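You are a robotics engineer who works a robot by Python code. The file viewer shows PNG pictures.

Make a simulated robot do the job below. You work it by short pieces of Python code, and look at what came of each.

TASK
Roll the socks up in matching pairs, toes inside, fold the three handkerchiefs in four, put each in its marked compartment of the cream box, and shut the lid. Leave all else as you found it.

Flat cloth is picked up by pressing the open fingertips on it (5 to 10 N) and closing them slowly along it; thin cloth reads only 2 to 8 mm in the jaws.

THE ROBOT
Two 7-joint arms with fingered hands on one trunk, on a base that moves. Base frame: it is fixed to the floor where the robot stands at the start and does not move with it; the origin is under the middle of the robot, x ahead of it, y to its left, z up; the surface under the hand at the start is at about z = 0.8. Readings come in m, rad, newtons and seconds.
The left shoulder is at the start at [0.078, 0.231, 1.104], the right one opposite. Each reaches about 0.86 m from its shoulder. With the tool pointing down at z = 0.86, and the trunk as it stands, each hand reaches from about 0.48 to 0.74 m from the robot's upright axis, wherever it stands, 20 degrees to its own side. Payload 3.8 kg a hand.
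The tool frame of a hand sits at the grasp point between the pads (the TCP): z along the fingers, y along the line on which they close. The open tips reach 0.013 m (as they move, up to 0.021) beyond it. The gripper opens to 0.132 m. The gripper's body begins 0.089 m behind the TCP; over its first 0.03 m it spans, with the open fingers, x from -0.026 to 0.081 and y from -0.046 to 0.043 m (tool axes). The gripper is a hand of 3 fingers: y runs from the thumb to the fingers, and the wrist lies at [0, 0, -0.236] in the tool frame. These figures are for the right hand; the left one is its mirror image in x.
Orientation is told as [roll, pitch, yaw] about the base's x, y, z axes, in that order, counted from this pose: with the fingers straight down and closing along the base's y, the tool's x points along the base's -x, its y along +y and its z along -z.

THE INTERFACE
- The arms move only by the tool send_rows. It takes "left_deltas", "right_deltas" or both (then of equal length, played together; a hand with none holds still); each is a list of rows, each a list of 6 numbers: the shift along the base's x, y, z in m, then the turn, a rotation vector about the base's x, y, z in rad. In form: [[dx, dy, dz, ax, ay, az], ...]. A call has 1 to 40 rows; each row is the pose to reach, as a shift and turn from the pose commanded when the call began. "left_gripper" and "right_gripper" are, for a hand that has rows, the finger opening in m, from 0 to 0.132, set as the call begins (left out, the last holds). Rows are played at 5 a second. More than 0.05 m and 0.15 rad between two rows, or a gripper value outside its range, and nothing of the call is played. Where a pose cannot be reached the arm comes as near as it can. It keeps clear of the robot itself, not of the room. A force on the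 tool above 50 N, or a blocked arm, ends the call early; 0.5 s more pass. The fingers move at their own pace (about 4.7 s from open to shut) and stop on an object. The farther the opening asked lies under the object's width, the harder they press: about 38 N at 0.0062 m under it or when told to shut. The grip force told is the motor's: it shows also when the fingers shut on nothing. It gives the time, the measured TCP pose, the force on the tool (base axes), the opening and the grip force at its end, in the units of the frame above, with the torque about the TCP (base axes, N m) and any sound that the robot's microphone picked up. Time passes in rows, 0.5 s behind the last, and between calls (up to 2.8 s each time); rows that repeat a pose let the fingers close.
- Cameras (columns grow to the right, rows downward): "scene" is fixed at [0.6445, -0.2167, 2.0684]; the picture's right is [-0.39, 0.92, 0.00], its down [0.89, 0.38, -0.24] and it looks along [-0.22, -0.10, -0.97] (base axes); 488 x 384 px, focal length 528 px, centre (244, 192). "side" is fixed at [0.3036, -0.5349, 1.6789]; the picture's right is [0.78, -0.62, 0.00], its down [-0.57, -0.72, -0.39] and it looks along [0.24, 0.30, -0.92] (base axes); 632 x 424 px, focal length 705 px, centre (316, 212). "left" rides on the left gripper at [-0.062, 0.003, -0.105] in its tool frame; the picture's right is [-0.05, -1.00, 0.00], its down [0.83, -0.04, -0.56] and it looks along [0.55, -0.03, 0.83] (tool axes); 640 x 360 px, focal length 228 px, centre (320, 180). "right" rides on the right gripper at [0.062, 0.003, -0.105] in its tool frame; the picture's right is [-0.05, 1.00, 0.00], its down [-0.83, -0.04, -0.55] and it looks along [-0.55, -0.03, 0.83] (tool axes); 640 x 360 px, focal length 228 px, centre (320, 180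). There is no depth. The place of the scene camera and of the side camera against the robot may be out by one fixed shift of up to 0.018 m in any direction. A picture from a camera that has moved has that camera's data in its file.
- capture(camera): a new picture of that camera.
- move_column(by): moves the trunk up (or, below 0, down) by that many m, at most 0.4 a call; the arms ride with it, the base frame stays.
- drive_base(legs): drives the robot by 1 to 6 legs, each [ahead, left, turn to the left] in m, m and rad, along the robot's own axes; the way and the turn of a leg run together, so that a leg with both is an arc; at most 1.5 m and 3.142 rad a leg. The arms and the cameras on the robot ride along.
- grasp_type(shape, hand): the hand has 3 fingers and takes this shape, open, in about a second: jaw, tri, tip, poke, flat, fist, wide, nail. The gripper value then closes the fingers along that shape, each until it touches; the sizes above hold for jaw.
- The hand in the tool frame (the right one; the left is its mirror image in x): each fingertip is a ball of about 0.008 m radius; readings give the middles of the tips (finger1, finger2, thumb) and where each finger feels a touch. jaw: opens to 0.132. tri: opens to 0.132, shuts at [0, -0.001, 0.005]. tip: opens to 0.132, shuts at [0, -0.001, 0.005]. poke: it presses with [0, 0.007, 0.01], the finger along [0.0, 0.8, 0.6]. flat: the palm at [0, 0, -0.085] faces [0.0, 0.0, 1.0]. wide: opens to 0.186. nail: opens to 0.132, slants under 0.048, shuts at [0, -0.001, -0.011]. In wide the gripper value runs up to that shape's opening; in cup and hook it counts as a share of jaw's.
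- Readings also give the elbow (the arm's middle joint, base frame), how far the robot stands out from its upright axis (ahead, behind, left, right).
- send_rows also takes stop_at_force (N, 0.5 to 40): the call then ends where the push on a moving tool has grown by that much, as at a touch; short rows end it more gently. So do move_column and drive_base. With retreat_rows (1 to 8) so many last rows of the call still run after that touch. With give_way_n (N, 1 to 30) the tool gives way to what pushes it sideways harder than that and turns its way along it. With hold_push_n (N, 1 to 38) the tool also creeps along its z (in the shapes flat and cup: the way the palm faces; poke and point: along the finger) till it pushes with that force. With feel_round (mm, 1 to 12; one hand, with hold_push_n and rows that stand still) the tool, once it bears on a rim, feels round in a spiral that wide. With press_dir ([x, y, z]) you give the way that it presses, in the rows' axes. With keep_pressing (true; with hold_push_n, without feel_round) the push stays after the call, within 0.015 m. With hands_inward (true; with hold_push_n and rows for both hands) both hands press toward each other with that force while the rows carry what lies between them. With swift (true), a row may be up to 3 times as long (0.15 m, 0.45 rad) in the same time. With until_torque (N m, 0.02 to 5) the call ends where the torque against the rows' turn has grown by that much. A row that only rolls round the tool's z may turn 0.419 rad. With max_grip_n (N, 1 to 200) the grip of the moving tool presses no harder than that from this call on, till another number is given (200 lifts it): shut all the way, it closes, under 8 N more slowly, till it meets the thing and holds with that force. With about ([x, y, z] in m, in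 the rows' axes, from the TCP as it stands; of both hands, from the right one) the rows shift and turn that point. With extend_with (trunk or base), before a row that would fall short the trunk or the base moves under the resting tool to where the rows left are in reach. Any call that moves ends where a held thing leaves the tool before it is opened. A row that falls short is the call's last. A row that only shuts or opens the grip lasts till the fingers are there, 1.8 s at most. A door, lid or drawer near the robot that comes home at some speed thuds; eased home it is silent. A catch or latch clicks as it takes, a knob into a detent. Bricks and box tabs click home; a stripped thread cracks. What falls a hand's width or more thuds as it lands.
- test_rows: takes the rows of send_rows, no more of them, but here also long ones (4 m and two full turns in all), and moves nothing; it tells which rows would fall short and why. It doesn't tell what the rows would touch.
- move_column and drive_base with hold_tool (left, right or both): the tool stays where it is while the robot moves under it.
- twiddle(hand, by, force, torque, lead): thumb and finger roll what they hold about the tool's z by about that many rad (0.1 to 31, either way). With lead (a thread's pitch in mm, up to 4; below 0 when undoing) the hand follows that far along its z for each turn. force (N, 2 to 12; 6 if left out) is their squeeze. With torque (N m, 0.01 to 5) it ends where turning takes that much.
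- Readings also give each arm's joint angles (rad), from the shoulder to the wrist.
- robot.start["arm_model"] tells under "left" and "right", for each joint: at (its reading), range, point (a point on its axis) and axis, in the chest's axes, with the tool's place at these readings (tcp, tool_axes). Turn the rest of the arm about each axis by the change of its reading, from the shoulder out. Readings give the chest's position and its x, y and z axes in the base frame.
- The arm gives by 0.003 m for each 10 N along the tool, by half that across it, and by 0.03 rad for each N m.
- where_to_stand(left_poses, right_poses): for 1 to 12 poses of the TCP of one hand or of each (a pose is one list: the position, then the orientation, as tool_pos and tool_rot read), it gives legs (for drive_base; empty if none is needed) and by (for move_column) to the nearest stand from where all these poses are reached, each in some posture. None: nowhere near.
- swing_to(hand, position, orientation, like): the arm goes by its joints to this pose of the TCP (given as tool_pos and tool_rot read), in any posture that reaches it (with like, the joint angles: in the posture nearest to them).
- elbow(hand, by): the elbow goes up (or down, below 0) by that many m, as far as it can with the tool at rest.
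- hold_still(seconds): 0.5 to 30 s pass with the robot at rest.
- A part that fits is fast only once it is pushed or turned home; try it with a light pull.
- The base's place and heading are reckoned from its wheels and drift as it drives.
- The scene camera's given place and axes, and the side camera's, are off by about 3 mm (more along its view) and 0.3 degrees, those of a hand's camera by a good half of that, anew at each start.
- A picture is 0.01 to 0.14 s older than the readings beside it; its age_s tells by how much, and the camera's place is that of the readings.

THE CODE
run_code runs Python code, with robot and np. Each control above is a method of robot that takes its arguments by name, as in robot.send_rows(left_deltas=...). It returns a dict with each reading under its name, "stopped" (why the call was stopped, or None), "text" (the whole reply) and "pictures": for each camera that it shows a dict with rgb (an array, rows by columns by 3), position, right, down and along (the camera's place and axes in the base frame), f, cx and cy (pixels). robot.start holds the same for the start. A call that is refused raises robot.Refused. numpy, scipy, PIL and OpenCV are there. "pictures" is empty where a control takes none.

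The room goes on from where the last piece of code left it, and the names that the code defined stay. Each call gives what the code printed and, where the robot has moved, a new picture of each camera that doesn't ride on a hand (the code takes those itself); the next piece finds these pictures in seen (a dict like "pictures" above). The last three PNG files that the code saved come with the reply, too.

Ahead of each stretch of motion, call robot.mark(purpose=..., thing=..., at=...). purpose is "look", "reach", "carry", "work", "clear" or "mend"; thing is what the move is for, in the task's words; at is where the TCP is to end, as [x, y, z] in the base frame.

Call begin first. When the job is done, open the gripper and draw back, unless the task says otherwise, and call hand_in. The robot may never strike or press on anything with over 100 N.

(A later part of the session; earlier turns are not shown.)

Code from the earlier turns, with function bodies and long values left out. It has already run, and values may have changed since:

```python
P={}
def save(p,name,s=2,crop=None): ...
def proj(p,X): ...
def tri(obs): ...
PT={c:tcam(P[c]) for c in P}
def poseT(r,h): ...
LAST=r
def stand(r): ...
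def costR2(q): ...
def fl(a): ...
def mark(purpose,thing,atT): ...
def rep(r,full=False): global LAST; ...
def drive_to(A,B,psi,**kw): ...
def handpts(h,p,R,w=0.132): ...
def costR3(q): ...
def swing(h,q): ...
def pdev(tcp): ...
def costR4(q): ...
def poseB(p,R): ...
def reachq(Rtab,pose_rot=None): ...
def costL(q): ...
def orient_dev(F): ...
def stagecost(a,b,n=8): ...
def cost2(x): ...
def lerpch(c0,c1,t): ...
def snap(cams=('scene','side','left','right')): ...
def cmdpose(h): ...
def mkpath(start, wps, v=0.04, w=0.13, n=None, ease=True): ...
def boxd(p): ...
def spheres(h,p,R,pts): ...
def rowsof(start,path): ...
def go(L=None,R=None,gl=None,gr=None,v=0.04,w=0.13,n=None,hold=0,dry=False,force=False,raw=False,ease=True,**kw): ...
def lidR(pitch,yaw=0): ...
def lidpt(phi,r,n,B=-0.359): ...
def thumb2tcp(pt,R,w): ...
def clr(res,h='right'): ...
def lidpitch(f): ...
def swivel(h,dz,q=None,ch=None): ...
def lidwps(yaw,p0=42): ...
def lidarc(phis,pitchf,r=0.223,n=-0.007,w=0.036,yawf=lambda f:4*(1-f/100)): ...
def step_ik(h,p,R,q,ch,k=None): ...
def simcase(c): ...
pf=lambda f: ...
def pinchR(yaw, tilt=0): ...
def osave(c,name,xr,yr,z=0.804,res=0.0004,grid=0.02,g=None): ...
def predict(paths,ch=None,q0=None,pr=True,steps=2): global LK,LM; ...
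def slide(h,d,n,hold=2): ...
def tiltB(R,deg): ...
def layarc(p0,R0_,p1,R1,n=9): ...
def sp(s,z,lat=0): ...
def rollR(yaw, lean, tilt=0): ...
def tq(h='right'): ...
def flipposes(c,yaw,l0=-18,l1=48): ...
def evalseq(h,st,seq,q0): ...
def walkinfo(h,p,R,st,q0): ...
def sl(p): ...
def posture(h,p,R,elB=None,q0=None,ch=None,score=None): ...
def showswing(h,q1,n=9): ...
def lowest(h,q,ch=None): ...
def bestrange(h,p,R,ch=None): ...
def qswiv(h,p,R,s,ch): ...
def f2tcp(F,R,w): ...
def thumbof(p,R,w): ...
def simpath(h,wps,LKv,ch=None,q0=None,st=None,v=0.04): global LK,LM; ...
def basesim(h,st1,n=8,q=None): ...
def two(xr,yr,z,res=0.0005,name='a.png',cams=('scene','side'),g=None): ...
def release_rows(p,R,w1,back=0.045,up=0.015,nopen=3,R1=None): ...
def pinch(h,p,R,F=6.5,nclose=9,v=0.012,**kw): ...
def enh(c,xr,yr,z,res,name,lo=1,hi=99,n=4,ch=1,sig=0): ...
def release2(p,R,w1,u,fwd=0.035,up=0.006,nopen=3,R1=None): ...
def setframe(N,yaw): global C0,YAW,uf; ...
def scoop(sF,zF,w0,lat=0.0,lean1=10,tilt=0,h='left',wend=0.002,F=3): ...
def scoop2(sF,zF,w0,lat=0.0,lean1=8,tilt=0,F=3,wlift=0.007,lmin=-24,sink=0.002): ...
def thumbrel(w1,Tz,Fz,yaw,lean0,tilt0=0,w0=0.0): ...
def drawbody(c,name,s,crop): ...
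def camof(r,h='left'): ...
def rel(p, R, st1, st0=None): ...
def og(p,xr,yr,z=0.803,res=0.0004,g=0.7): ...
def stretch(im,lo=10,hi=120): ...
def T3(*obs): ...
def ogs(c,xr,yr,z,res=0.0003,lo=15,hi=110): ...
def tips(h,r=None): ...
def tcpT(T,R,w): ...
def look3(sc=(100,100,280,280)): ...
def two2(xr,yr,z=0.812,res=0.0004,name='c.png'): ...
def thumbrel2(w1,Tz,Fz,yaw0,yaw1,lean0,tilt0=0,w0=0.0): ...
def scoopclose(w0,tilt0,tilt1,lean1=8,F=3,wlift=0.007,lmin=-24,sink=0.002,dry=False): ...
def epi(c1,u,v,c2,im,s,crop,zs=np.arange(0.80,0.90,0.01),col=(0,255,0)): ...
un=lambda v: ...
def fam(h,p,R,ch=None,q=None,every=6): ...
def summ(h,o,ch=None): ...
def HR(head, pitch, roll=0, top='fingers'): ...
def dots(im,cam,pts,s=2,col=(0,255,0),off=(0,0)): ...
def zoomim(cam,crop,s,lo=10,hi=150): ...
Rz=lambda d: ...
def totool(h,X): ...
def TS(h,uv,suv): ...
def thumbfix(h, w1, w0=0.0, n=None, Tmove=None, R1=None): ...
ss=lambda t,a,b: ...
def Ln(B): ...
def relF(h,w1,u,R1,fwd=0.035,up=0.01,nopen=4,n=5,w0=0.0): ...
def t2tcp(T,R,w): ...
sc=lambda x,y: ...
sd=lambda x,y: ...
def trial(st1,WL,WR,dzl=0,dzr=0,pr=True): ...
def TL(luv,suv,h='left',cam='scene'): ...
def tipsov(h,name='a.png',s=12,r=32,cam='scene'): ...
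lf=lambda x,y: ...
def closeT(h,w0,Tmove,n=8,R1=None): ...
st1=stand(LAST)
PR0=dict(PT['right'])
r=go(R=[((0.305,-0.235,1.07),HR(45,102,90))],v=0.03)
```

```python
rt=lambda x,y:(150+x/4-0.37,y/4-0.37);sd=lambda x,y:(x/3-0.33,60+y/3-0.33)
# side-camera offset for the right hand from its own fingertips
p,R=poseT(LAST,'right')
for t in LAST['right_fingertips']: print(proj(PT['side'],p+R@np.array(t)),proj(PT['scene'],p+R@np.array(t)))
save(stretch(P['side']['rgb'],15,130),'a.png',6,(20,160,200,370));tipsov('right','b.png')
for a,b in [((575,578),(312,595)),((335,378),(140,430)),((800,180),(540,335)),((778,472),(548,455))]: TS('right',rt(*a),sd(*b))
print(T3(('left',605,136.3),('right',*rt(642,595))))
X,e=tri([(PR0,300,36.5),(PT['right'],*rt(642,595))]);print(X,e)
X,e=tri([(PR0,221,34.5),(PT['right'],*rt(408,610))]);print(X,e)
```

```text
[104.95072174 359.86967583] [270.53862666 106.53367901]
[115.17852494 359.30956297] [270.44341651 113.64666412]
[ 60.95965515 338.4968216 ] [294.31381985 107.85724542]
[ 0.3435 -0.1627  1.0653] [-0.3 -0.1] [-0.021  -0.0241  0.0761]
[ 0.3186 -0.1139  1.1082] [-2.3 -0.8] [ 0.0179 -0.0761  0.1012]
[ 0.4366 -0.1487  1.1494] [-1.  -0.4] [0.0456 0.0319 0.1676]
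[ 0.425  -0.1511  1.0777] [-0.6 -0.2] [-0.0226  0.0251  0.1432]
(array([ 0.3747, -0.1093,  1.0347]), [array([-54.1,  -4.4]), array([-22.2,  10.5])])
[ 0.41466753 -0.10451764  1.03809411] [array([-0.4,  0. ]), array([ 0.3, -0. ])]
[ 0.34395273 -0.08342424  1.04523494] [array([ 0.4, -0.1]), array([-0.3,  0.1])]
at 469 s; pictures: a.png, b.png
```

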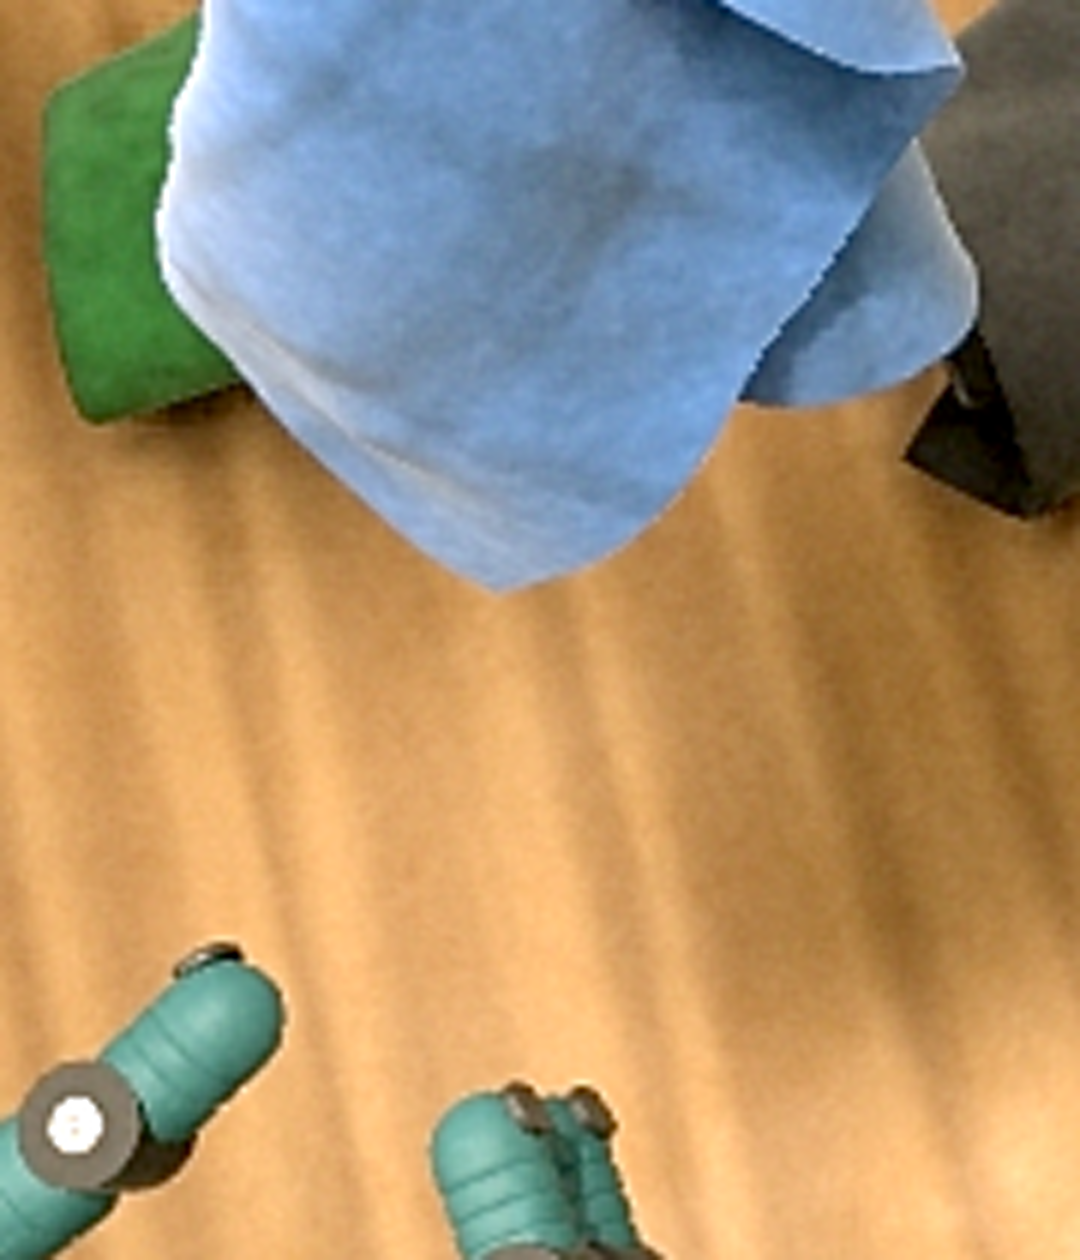

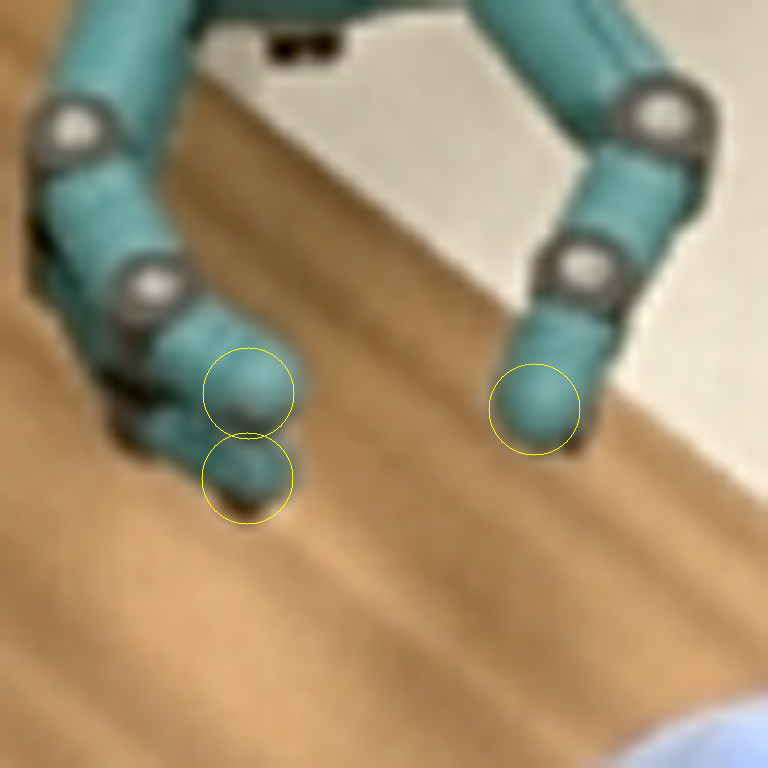

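```python
Rg=HR(60,115,170)
mark('reach','blue handkerchief',(0.348,-0.158,1.082))
r=go(R=[((0.315,-0.21,1.045),HR(52,110,130)),((0.332,-0.180,1.042),Rg)],gr=0.04,v=0.03)
snap();save(stretch(P['right']['rgb'],5,120),'b.png',4,(170,0,470,260));save(stretch(P['side']['rgb'],15,130),'a.png',6,(20,160,200,370))
```

```text
pred right 13 rows; err 0.000 wallL 0.579 wallR 0.152 back 0.543 table 0.085 box 0.198 atlim [] el [-0.068 -0.339  0.886] q [ 0.53  0.02  0.34  1.51  1.83 -1.07  1.5 ]
t 472.1 stand [-0.25  -0.114  5.555] stopped: None
  L p [ 0.3703 -0.1     1.2345] z [ 0.62 -0.73 -0.3 ] y [ 0.2  -0.23  0.95] w 0.0000 gf 15.6 F [-1.   0.3  0.1] el [0.057 0.186 1.087] q [ 1.29  0.35 -0.19  1.53  1.01 -1.21 -0.1 ]
  R p [ 0.3316 -0.1794  1.042 ] z [0.45 0.79 0.42] y [ 0.35  0.28 -0.89] w 0.0398 gf 0.1 F [-1.  -0.5 -0.9] el [-0.068 -0.336  0.887] q [ 0.53  0.01  0.35  1.51  1.82 -1.09  1.51]
   > right joints allow a turn about the tool's z of: [1.571, -4.538]
   > stops so far: 2
at 472 s; pictures: scene, side, b.png, a.png
```

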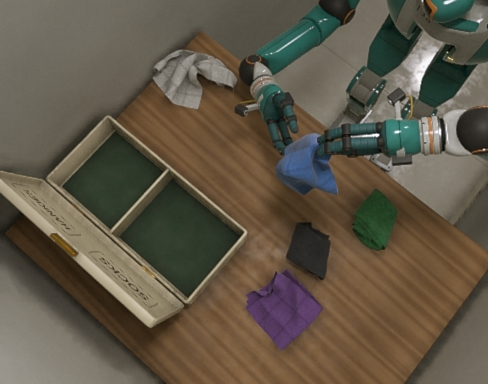

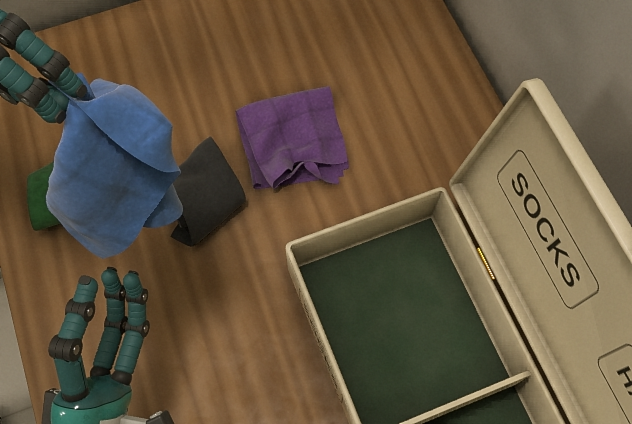

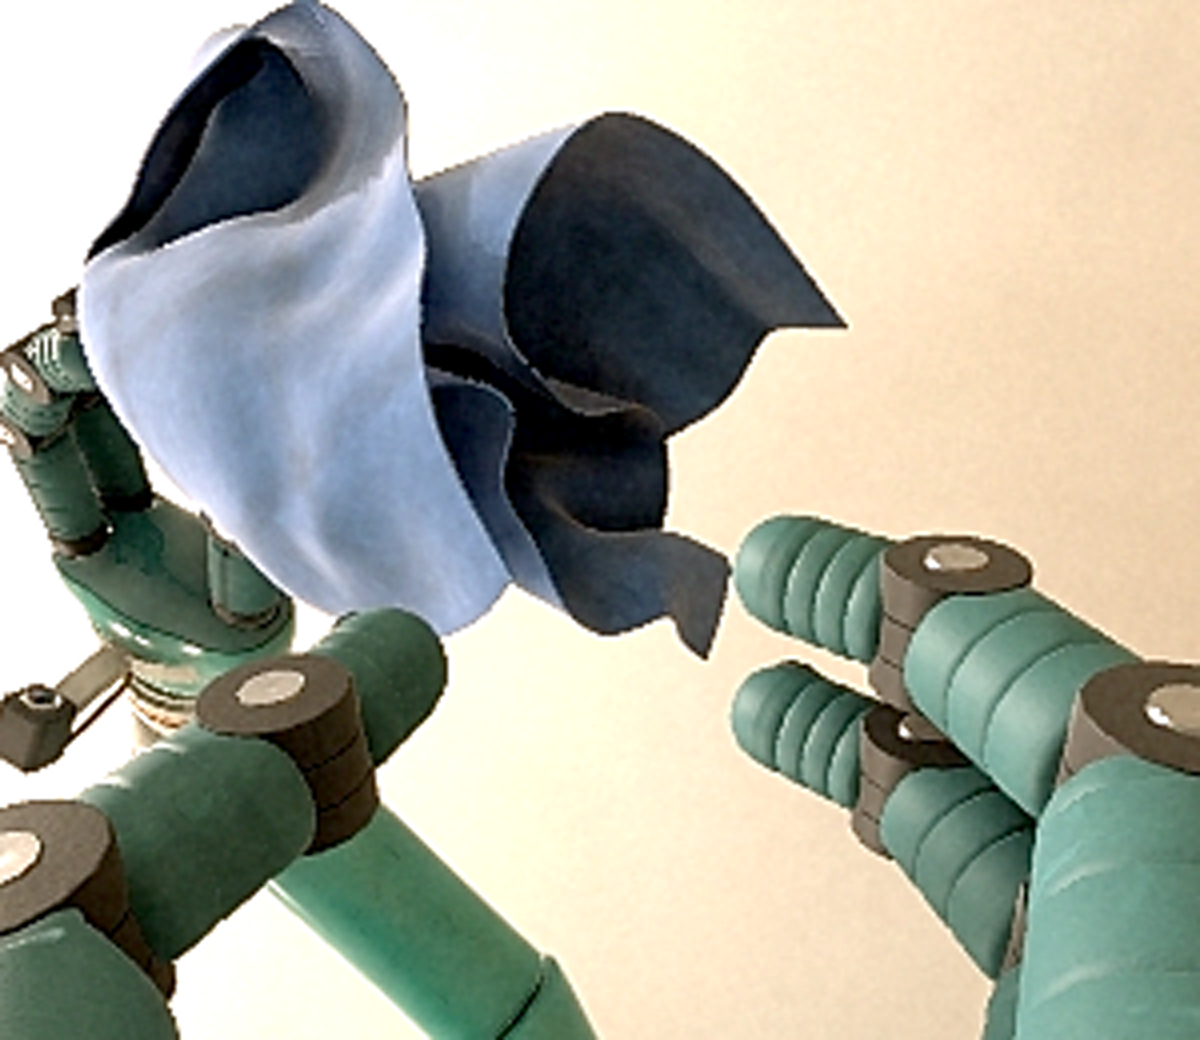

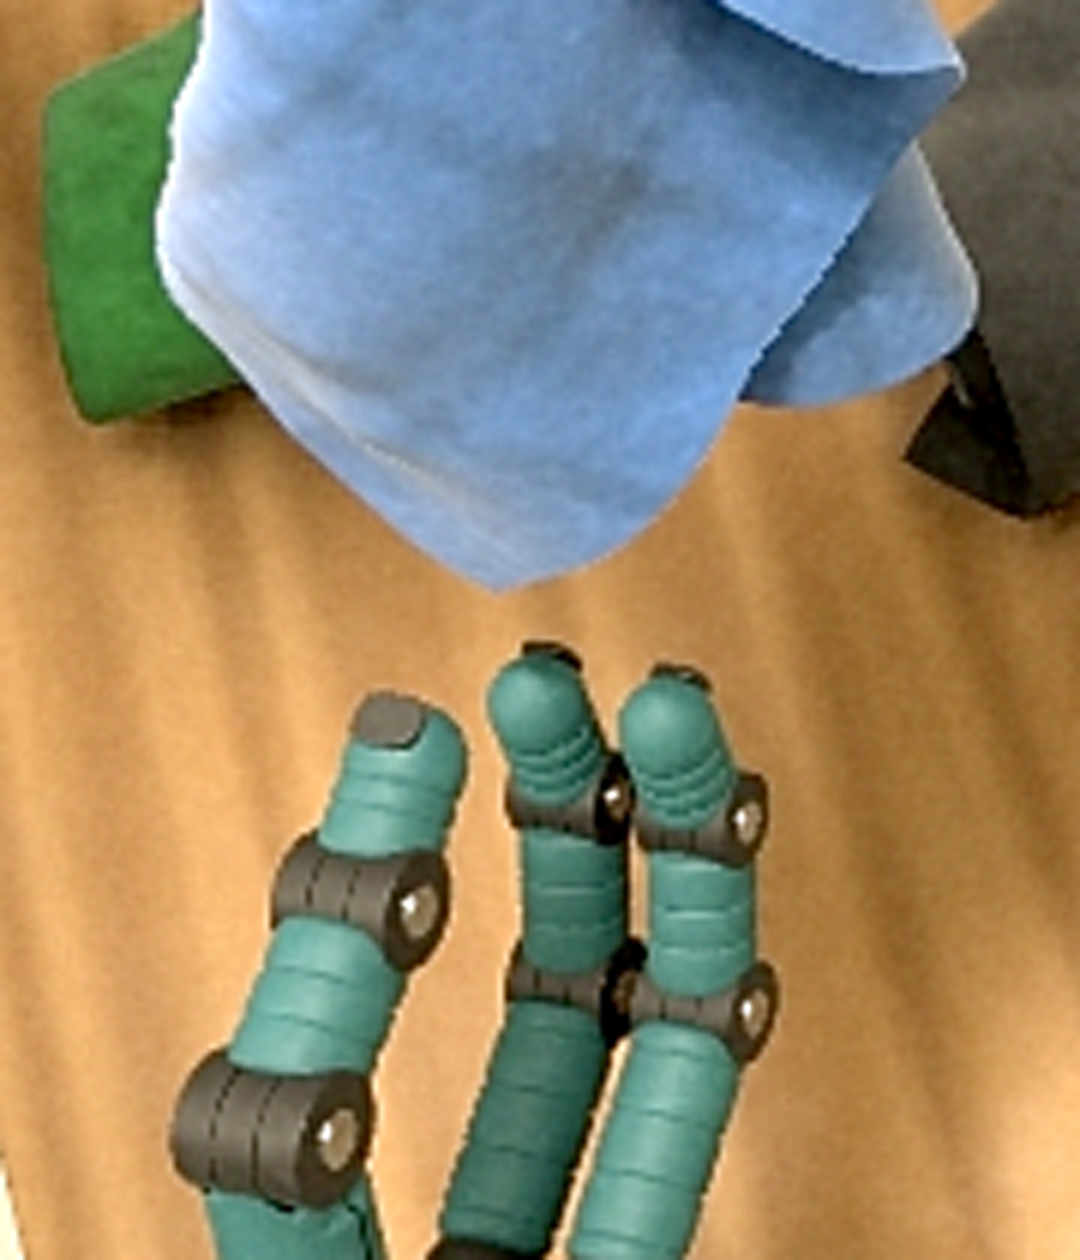

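```python
X=TS('right',(297.9,145.1),(102.6,258.3))
rt=lambda x,y:(170+x/4-0.37,y/4-0.37)
X1=TS('right',rt(435,410),(20+690/6-0.4,160+480/6-0.4))
dg=np.array([0.29,0.38,0.88]);Pp=X+0.024*dg;tcp=Pp-0.004*Rg[:,2];print(tcp)
r=go(R=[(tcp-0.022*dg,Rg),(tcp,Rg)],v=0.014)
snap();save(stretch(P['right']['rgb'],5,120),'b.png',4,(170,0,470,260));save(stretch(P['side']['rgb'],15,130),'a.png',6,(20,160,200,370))
```

```text
[ 0.3409 -0.1625  1.0656] [ 1.  -2.1] [ 0.0019 -0.0132  0.0274]
[ 0.3695 -0.1636  1.0867] [  4.5 -11.3] [ 0.0292 -0.0222  0.0484]
[ 0.34604738 -0.15651954  1.08502953]
 pred right 5 rows; err 0.000 wallL 0.556 wallR 0.188 back 0.529 table 0.090 box 0.199 atlim [] el [-0.047 -0.328  0.898] q [ 0.6   0.01  0.32  1.55  1.75 -1.    1.6 ]
t 473.4 stand [-0.25  -0.114  5.555] stopped: None
  L p [ 0.3701 -0.0999  1.2349] z [ 0.62 -0.73 -0.3 ] y [ 0.2  -0.23  0.95] w 0.0000 gf 14.9 F [-0.8  0.4  0.2] el [0.057 0.186 1.087] q [ 1.29  0.35 -0.19  1.53  1.01 -1.21 -0.1 ]
  R p [ 0.3464 -0.1567  1.0849] z [0.45 0.78 0.42] y [ 0.36  0.28 -0.89] w 0.0398 gf 0.2 F [-0.8 -0.5 -0.9] el [-0.046 -0.329  0.898] q [ 0.6   0.01  0.32  1.54  1.75 -1.    1.6 ]
   > right joints allow a turn about the tool's z of: [1.396, -4.538]
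   > stops so far: 2
at 474 s; pictures: scene, side, b.png, a.png
```

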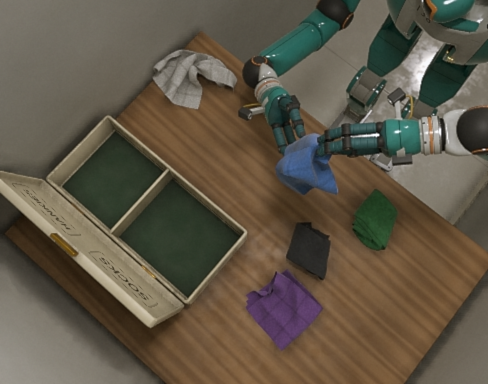

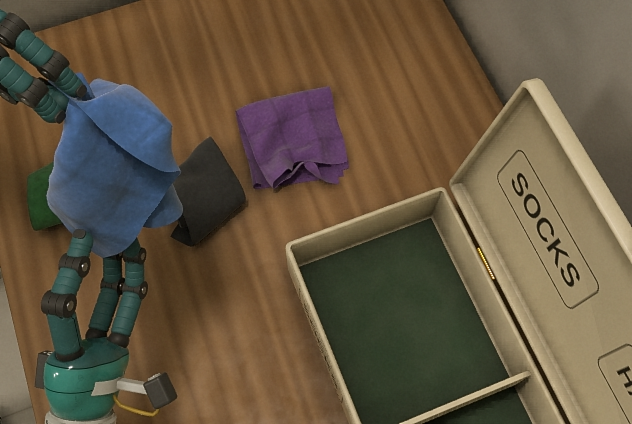

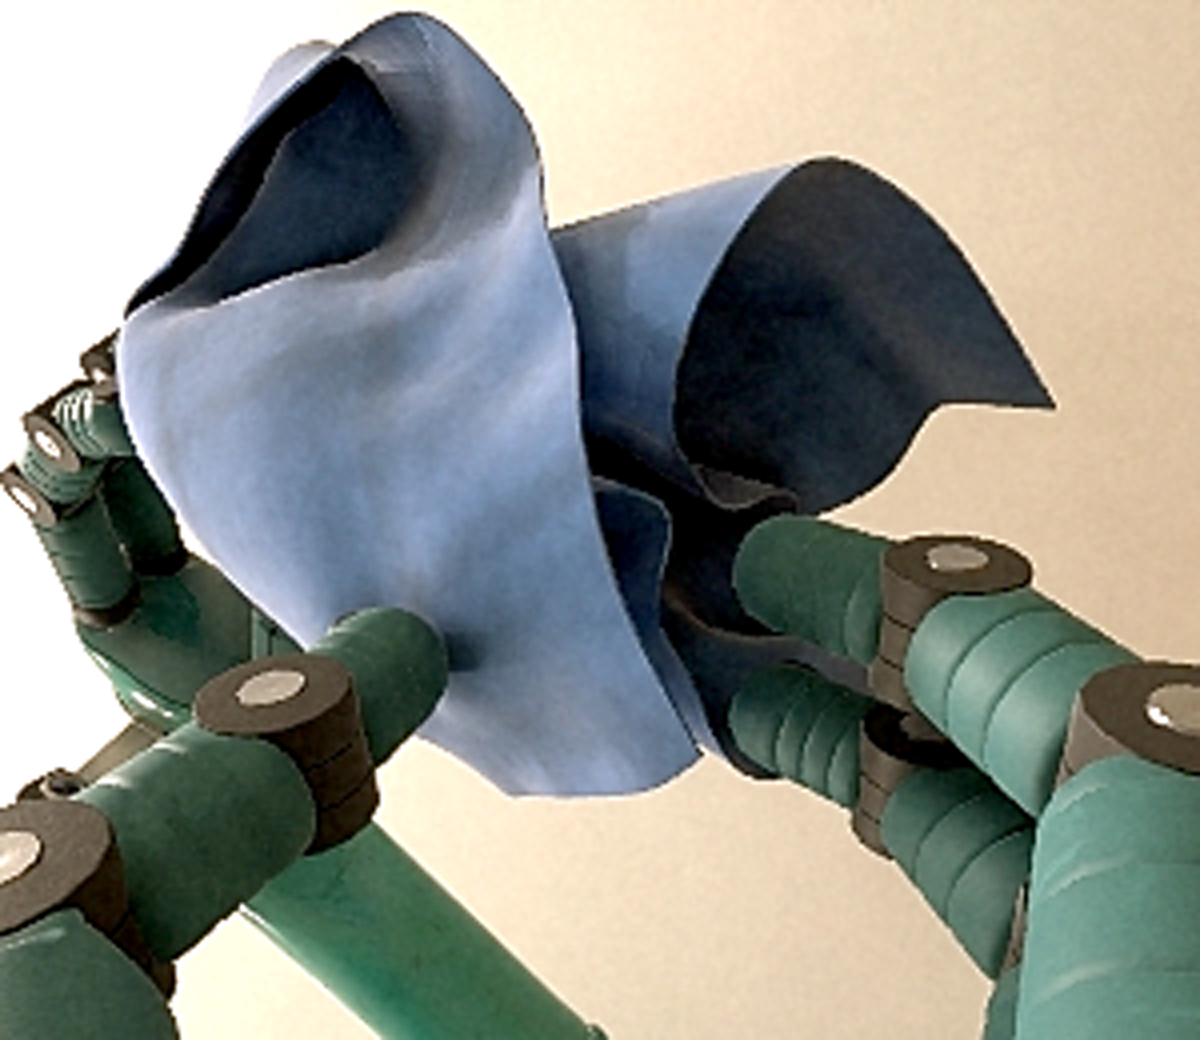

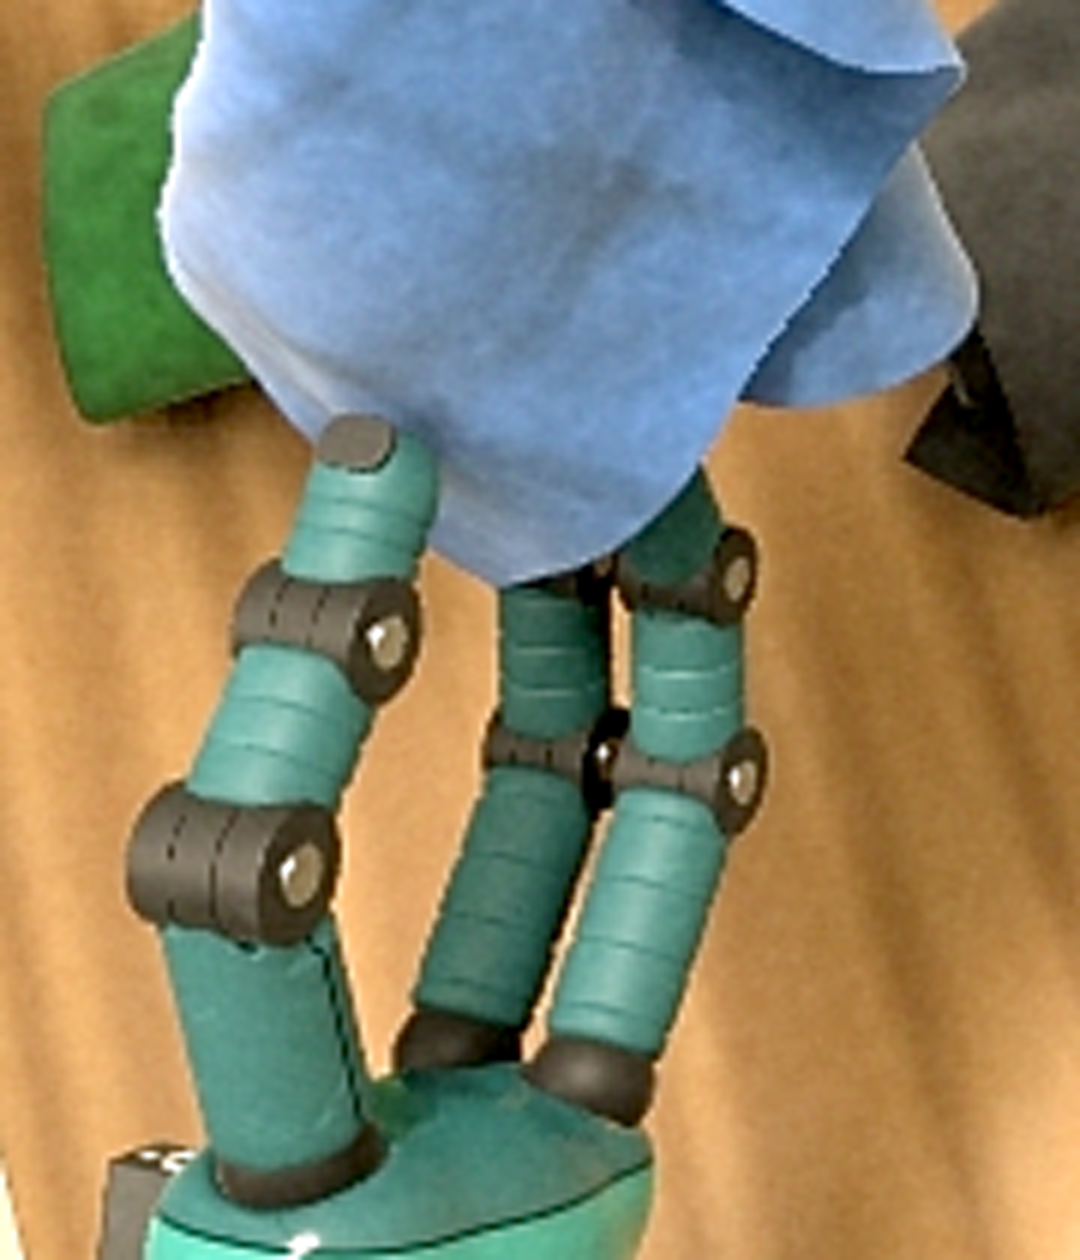

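```python
X=TS('right',(344.6,188.4),(103.5,257.5))
p,R=cmdpose('right')
r=go(R=[(p+0.003*R[:,2],R)],n=3,hold=7,gr=0.0,max_grip_n=15);print(tips('right'))
snap();save(stretch(P['right']['rgb'],5,120),'b.png',4,(170,0,470,260));save(stretch(P['side']['rgb'],15,130),'a.png',6,(20,160,200,370))
```

```text
[ 0.3421 -0.1627  1.0669] [ 1.4 -2.8] [-0.0029  0.0129 -0.0143]
 pred right 10 rows; err 0.000 wallL 0.554 wallR 0.205 back 0.527 table 0.108 box 0.212 atlim [] el [-0.045 -0.327  0.899] q [ 0.61  0.01  0.31  1.54  1.75 -1.    1.6 ]
t 478.1 stand [-0.25  -0.114  5.555] stopped: None
  L p [ 0.37   -0.0999  1.2349] z [ 0.62 -0.73 -0.3 ] y [ 0.2  -0.23  0.95] w 0.0000 gf 15.3 F [-0.8  0.3  0.2] el [0.057 0.186 1.087] q [ 1.29  0.35 -0.19  1.53  1.01 -1.21 -0.1 ]
  R p [ 0.3473 -0.1547  1.0866] z [0.45 0.78 0.42] y [ 0.36  0.28 -0.89] w 0.0000 gf 14.8 F [-0.8 -0.5 -1.1] el [-0.046 -0.327  0.899] q [ 0.61  0.01  0.31  1.54  1.75 -1.    1.6 ]
   > left_mean force: [-0.79, 0.54, 0.11]
   > right_mean force: [-0.86, -0.23, -0.99]
   > right joints allow a turn about the tool's z of: [1.396, -4.538]
   > stops so far: 2
['right_fingertips: [[0.0116, 0.0029, 0.0052], [-0.0123, 0.0012, 0.0047], [-0.0008, -0.0065, 0.0038]]']
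at 478 s; pictures: scene, side, b.png, a.png
```

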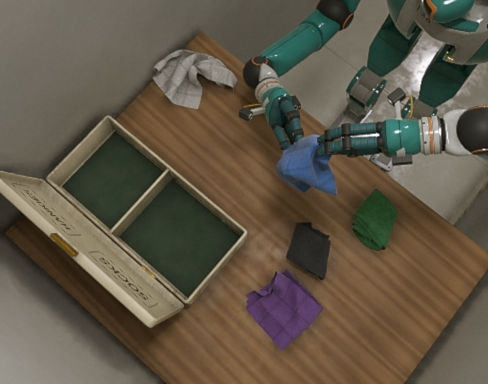

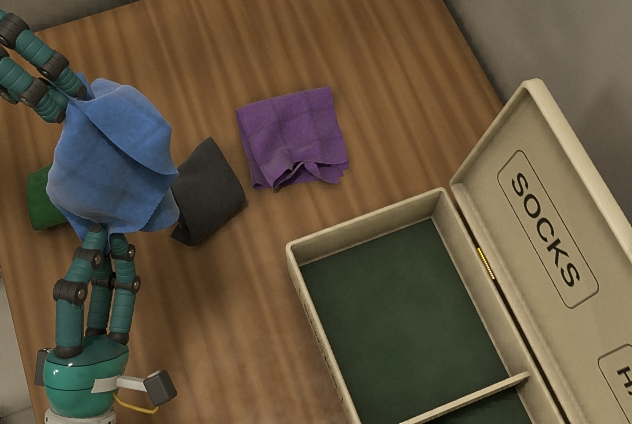

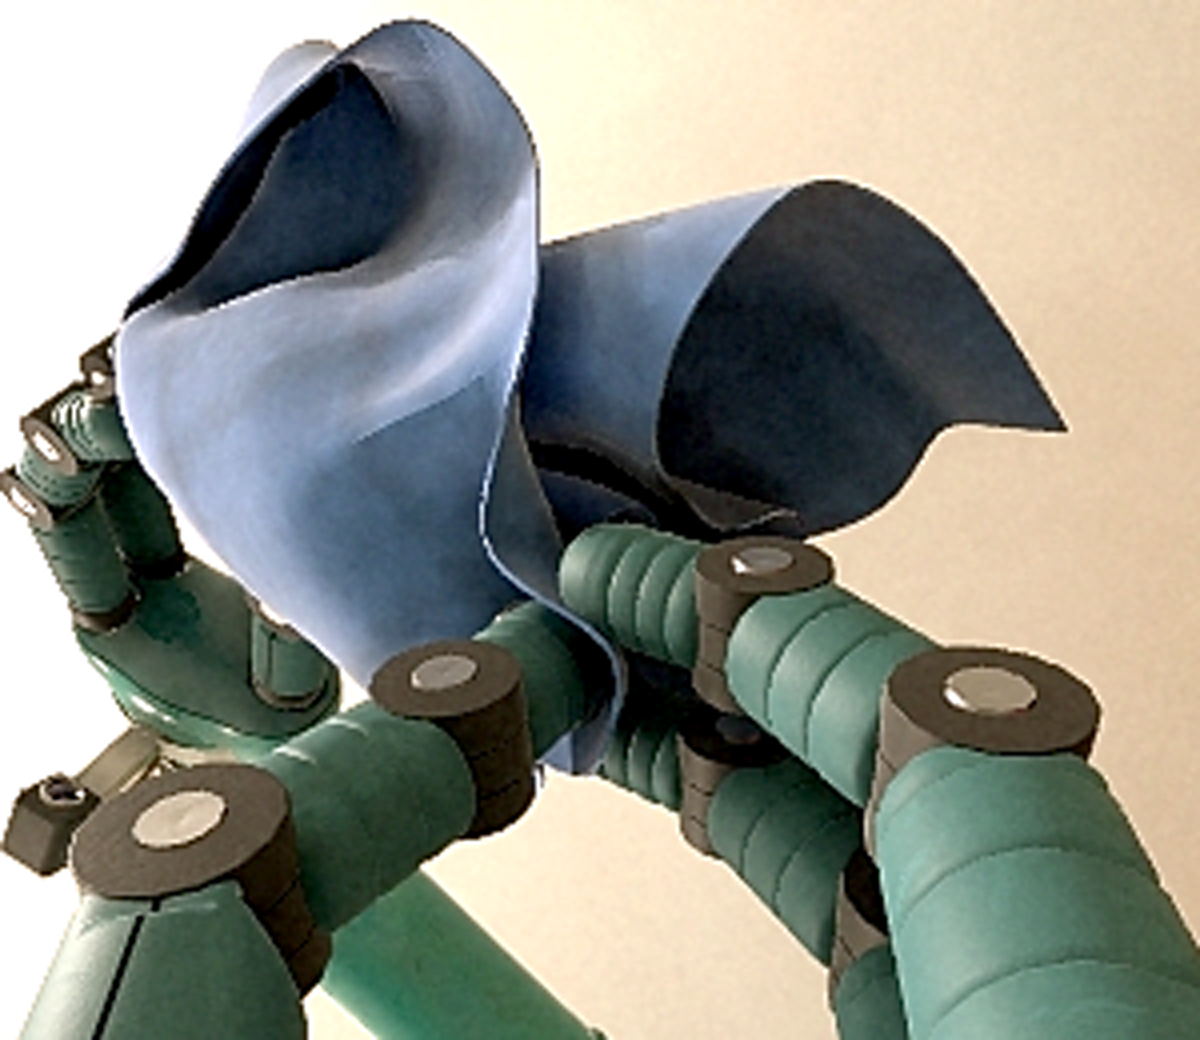

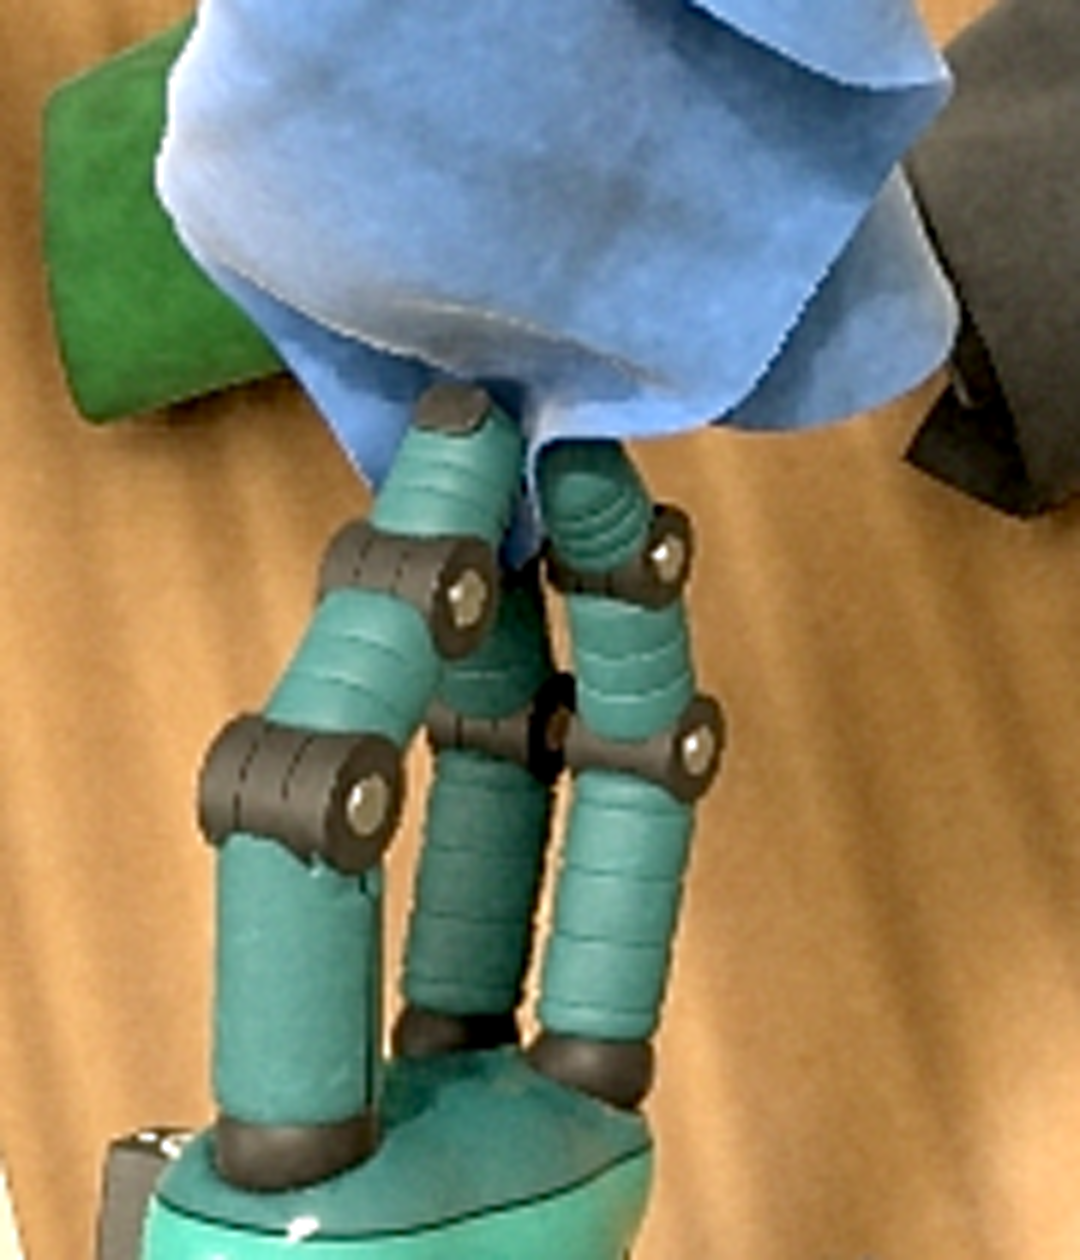

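```python
mark('work','blue handkerchief',(0.37,-0.26,1.225))
r=go(R=[((0.358,-0.215,1.13),HR(55,95,100)),((0.37,-0.258,1.215),HR(48,72,10))],v=0.03,w=0.14);print(tips('left'),tips('right'))
snap();save(stretch(P['right']['rgb'],5,130),'b.png',2);save(stretch(P['left']['rgb'],5,150),'a.png',2)
```

```text
pred right 22 rows; err 0.000 wallL 0.558 wallR 0.020 back 0.527 table 0.110 box 0.218 atlim [] el [ 0.049 -0.515  1.06 ] q [ 0.95  0.79  0.07  1.77  1.27 -1.25  0.04]
NOT SENT
['left_fingertips: [[-0.0124, 0.0016, 0.0043], [0.0118, 0.0066, 0.0068], [0.0001, -0.0028, 0.0051]]'] ['right_fingertips: [[0.0116, 0.0029, 0.0052], [-0.0123, 0.0012, 0.0047], [-0.0008, -0.0065, 0.0038]]']
at 478 s; pictures: scene, side, b.png, a.png
```

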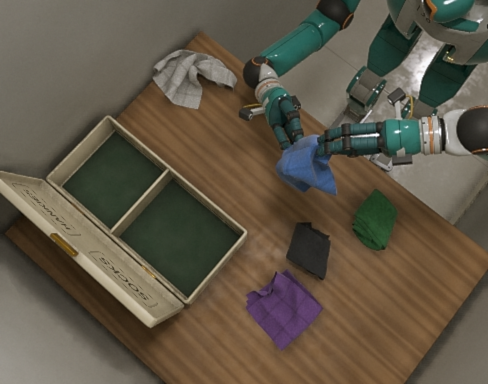

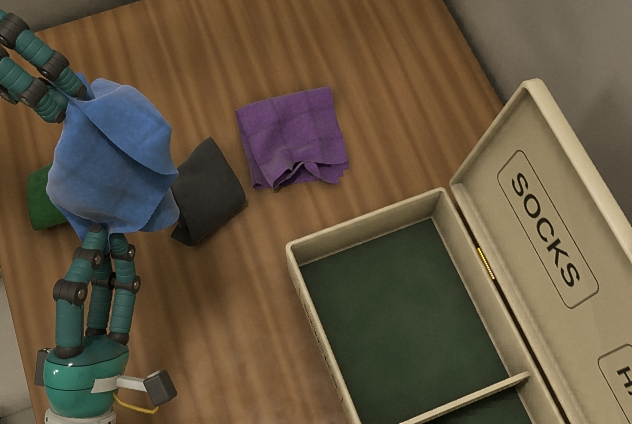

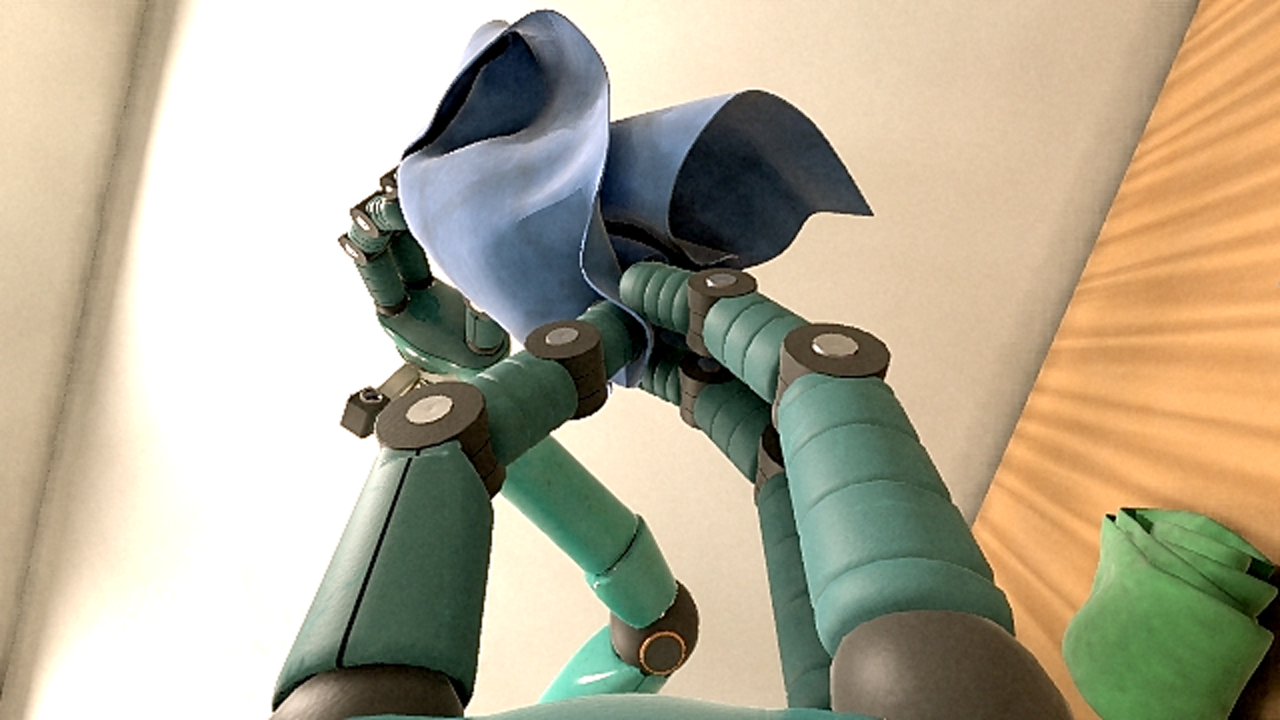

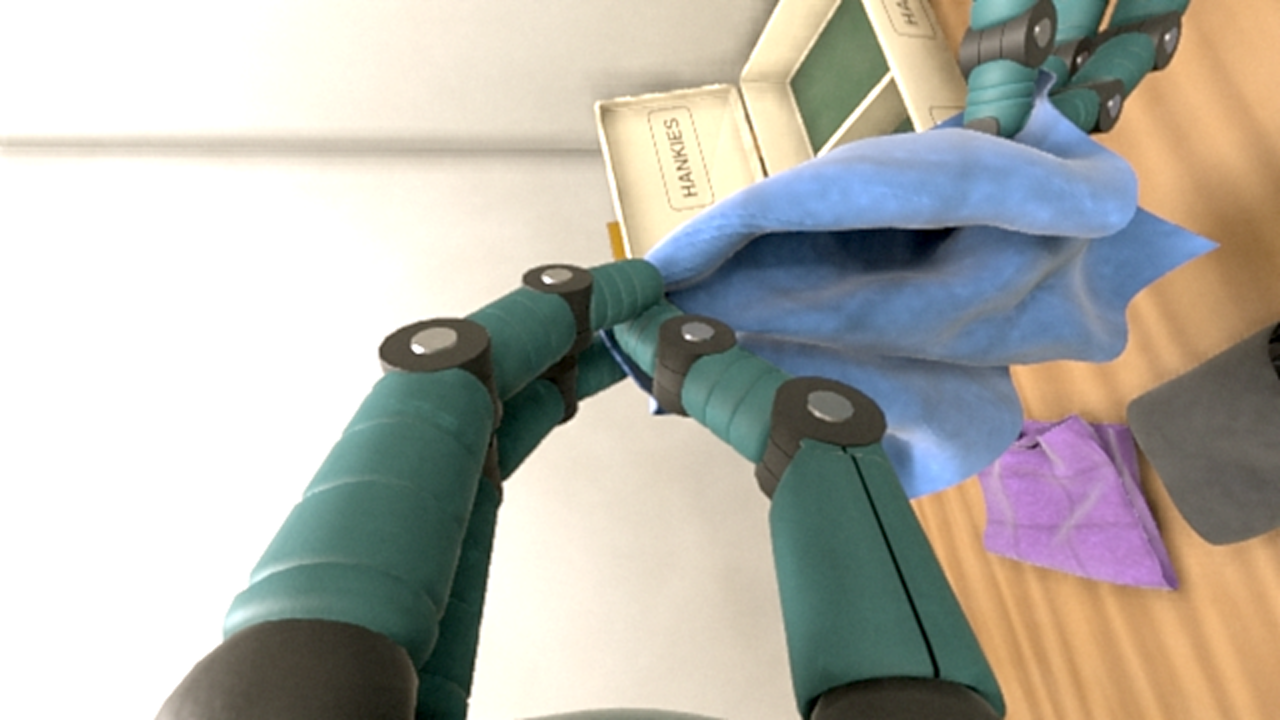

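```python
mark('work','blue handkerchief',(0.37,-0.218,1.205))
r=go(L=[((0.37,-0.06,1.215),HR(-52,72))],R=[((0.358,-0.195,1.12),HR(52,95,100)),((0.37,-0.218,1.205),HR(40,74,10))],v=0.03,w=0.14);print(tips('left'),tips('right'))
snap();save(stretch(P['right']['rgb'],5,130),'b.png',2);save(stretch(P['left']['rgb'],5,150),'a.png',2)
```

```text
pred left 22 rows; err 0.000 wallL 0.080 wallR 0.522 back 0.547 table 0.230 box 0.405 atlim [] el [0.046 0.21  1.073] q [ 1.22  0.41 -0.14  1.53  1.13 -1.23 -0.23]
 pred right 22 rows; err 0.000 wallL 0.557 wallR 0.027 back 0.527 table 0.110 box 0.217 atlim [] el [ 0.05  -0.508  1.052] q [ 0.94  0.77 -0.07  1.91  0.99 -1.15  0.33]
 pred arms apart 0.173
t 482.9 stand [-0.25  -0.114  5.555] stopped: None
  L p [ 0.3703 -0.06    1.2152] z [ 0.58 -0.75 -0.31] y [ 0.19 -0.25  0.95] w 0.0000 gf 15.2 F [-1.3  0.2  0. ] el [0.047 0.211 1.074] q [ 1.23  0.41 -0.14  1.53  1.13 -1.23 -0.23]
  R p [ 0.3691 -0.2178  1.206 ] z [ 0.73  0.62 -0.27] y [0.32 0.04 0.95] w 0.0000 gf 15.2 F [-0.9  0.  -0.8] el [ 0.051 -0.508  1.052] q [ 0.95  0.78 -0.07  1.92  1.   -1.15  0.33]
   > left joints allow a turn about the tool's z of: [2.793, -4.014]
   > right joints allow a turn about the tool's z of: [4.712, -6.283]
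   > stops so far: 2
['left_fingertips: [[-0.0124, 0.0016, 0.0043], [0.0118, 0.0066, 0.0068], [0.0001, -0.0028, 0.0051]]'] ['right_fingertips: [[0.0123, 0.0023, 0.0039], [-0.0128, 0.003, 0.0045], [0.0, -0.004, 0.004]]']
at 484 s; pictures: scene, side, b.png, a.png
```

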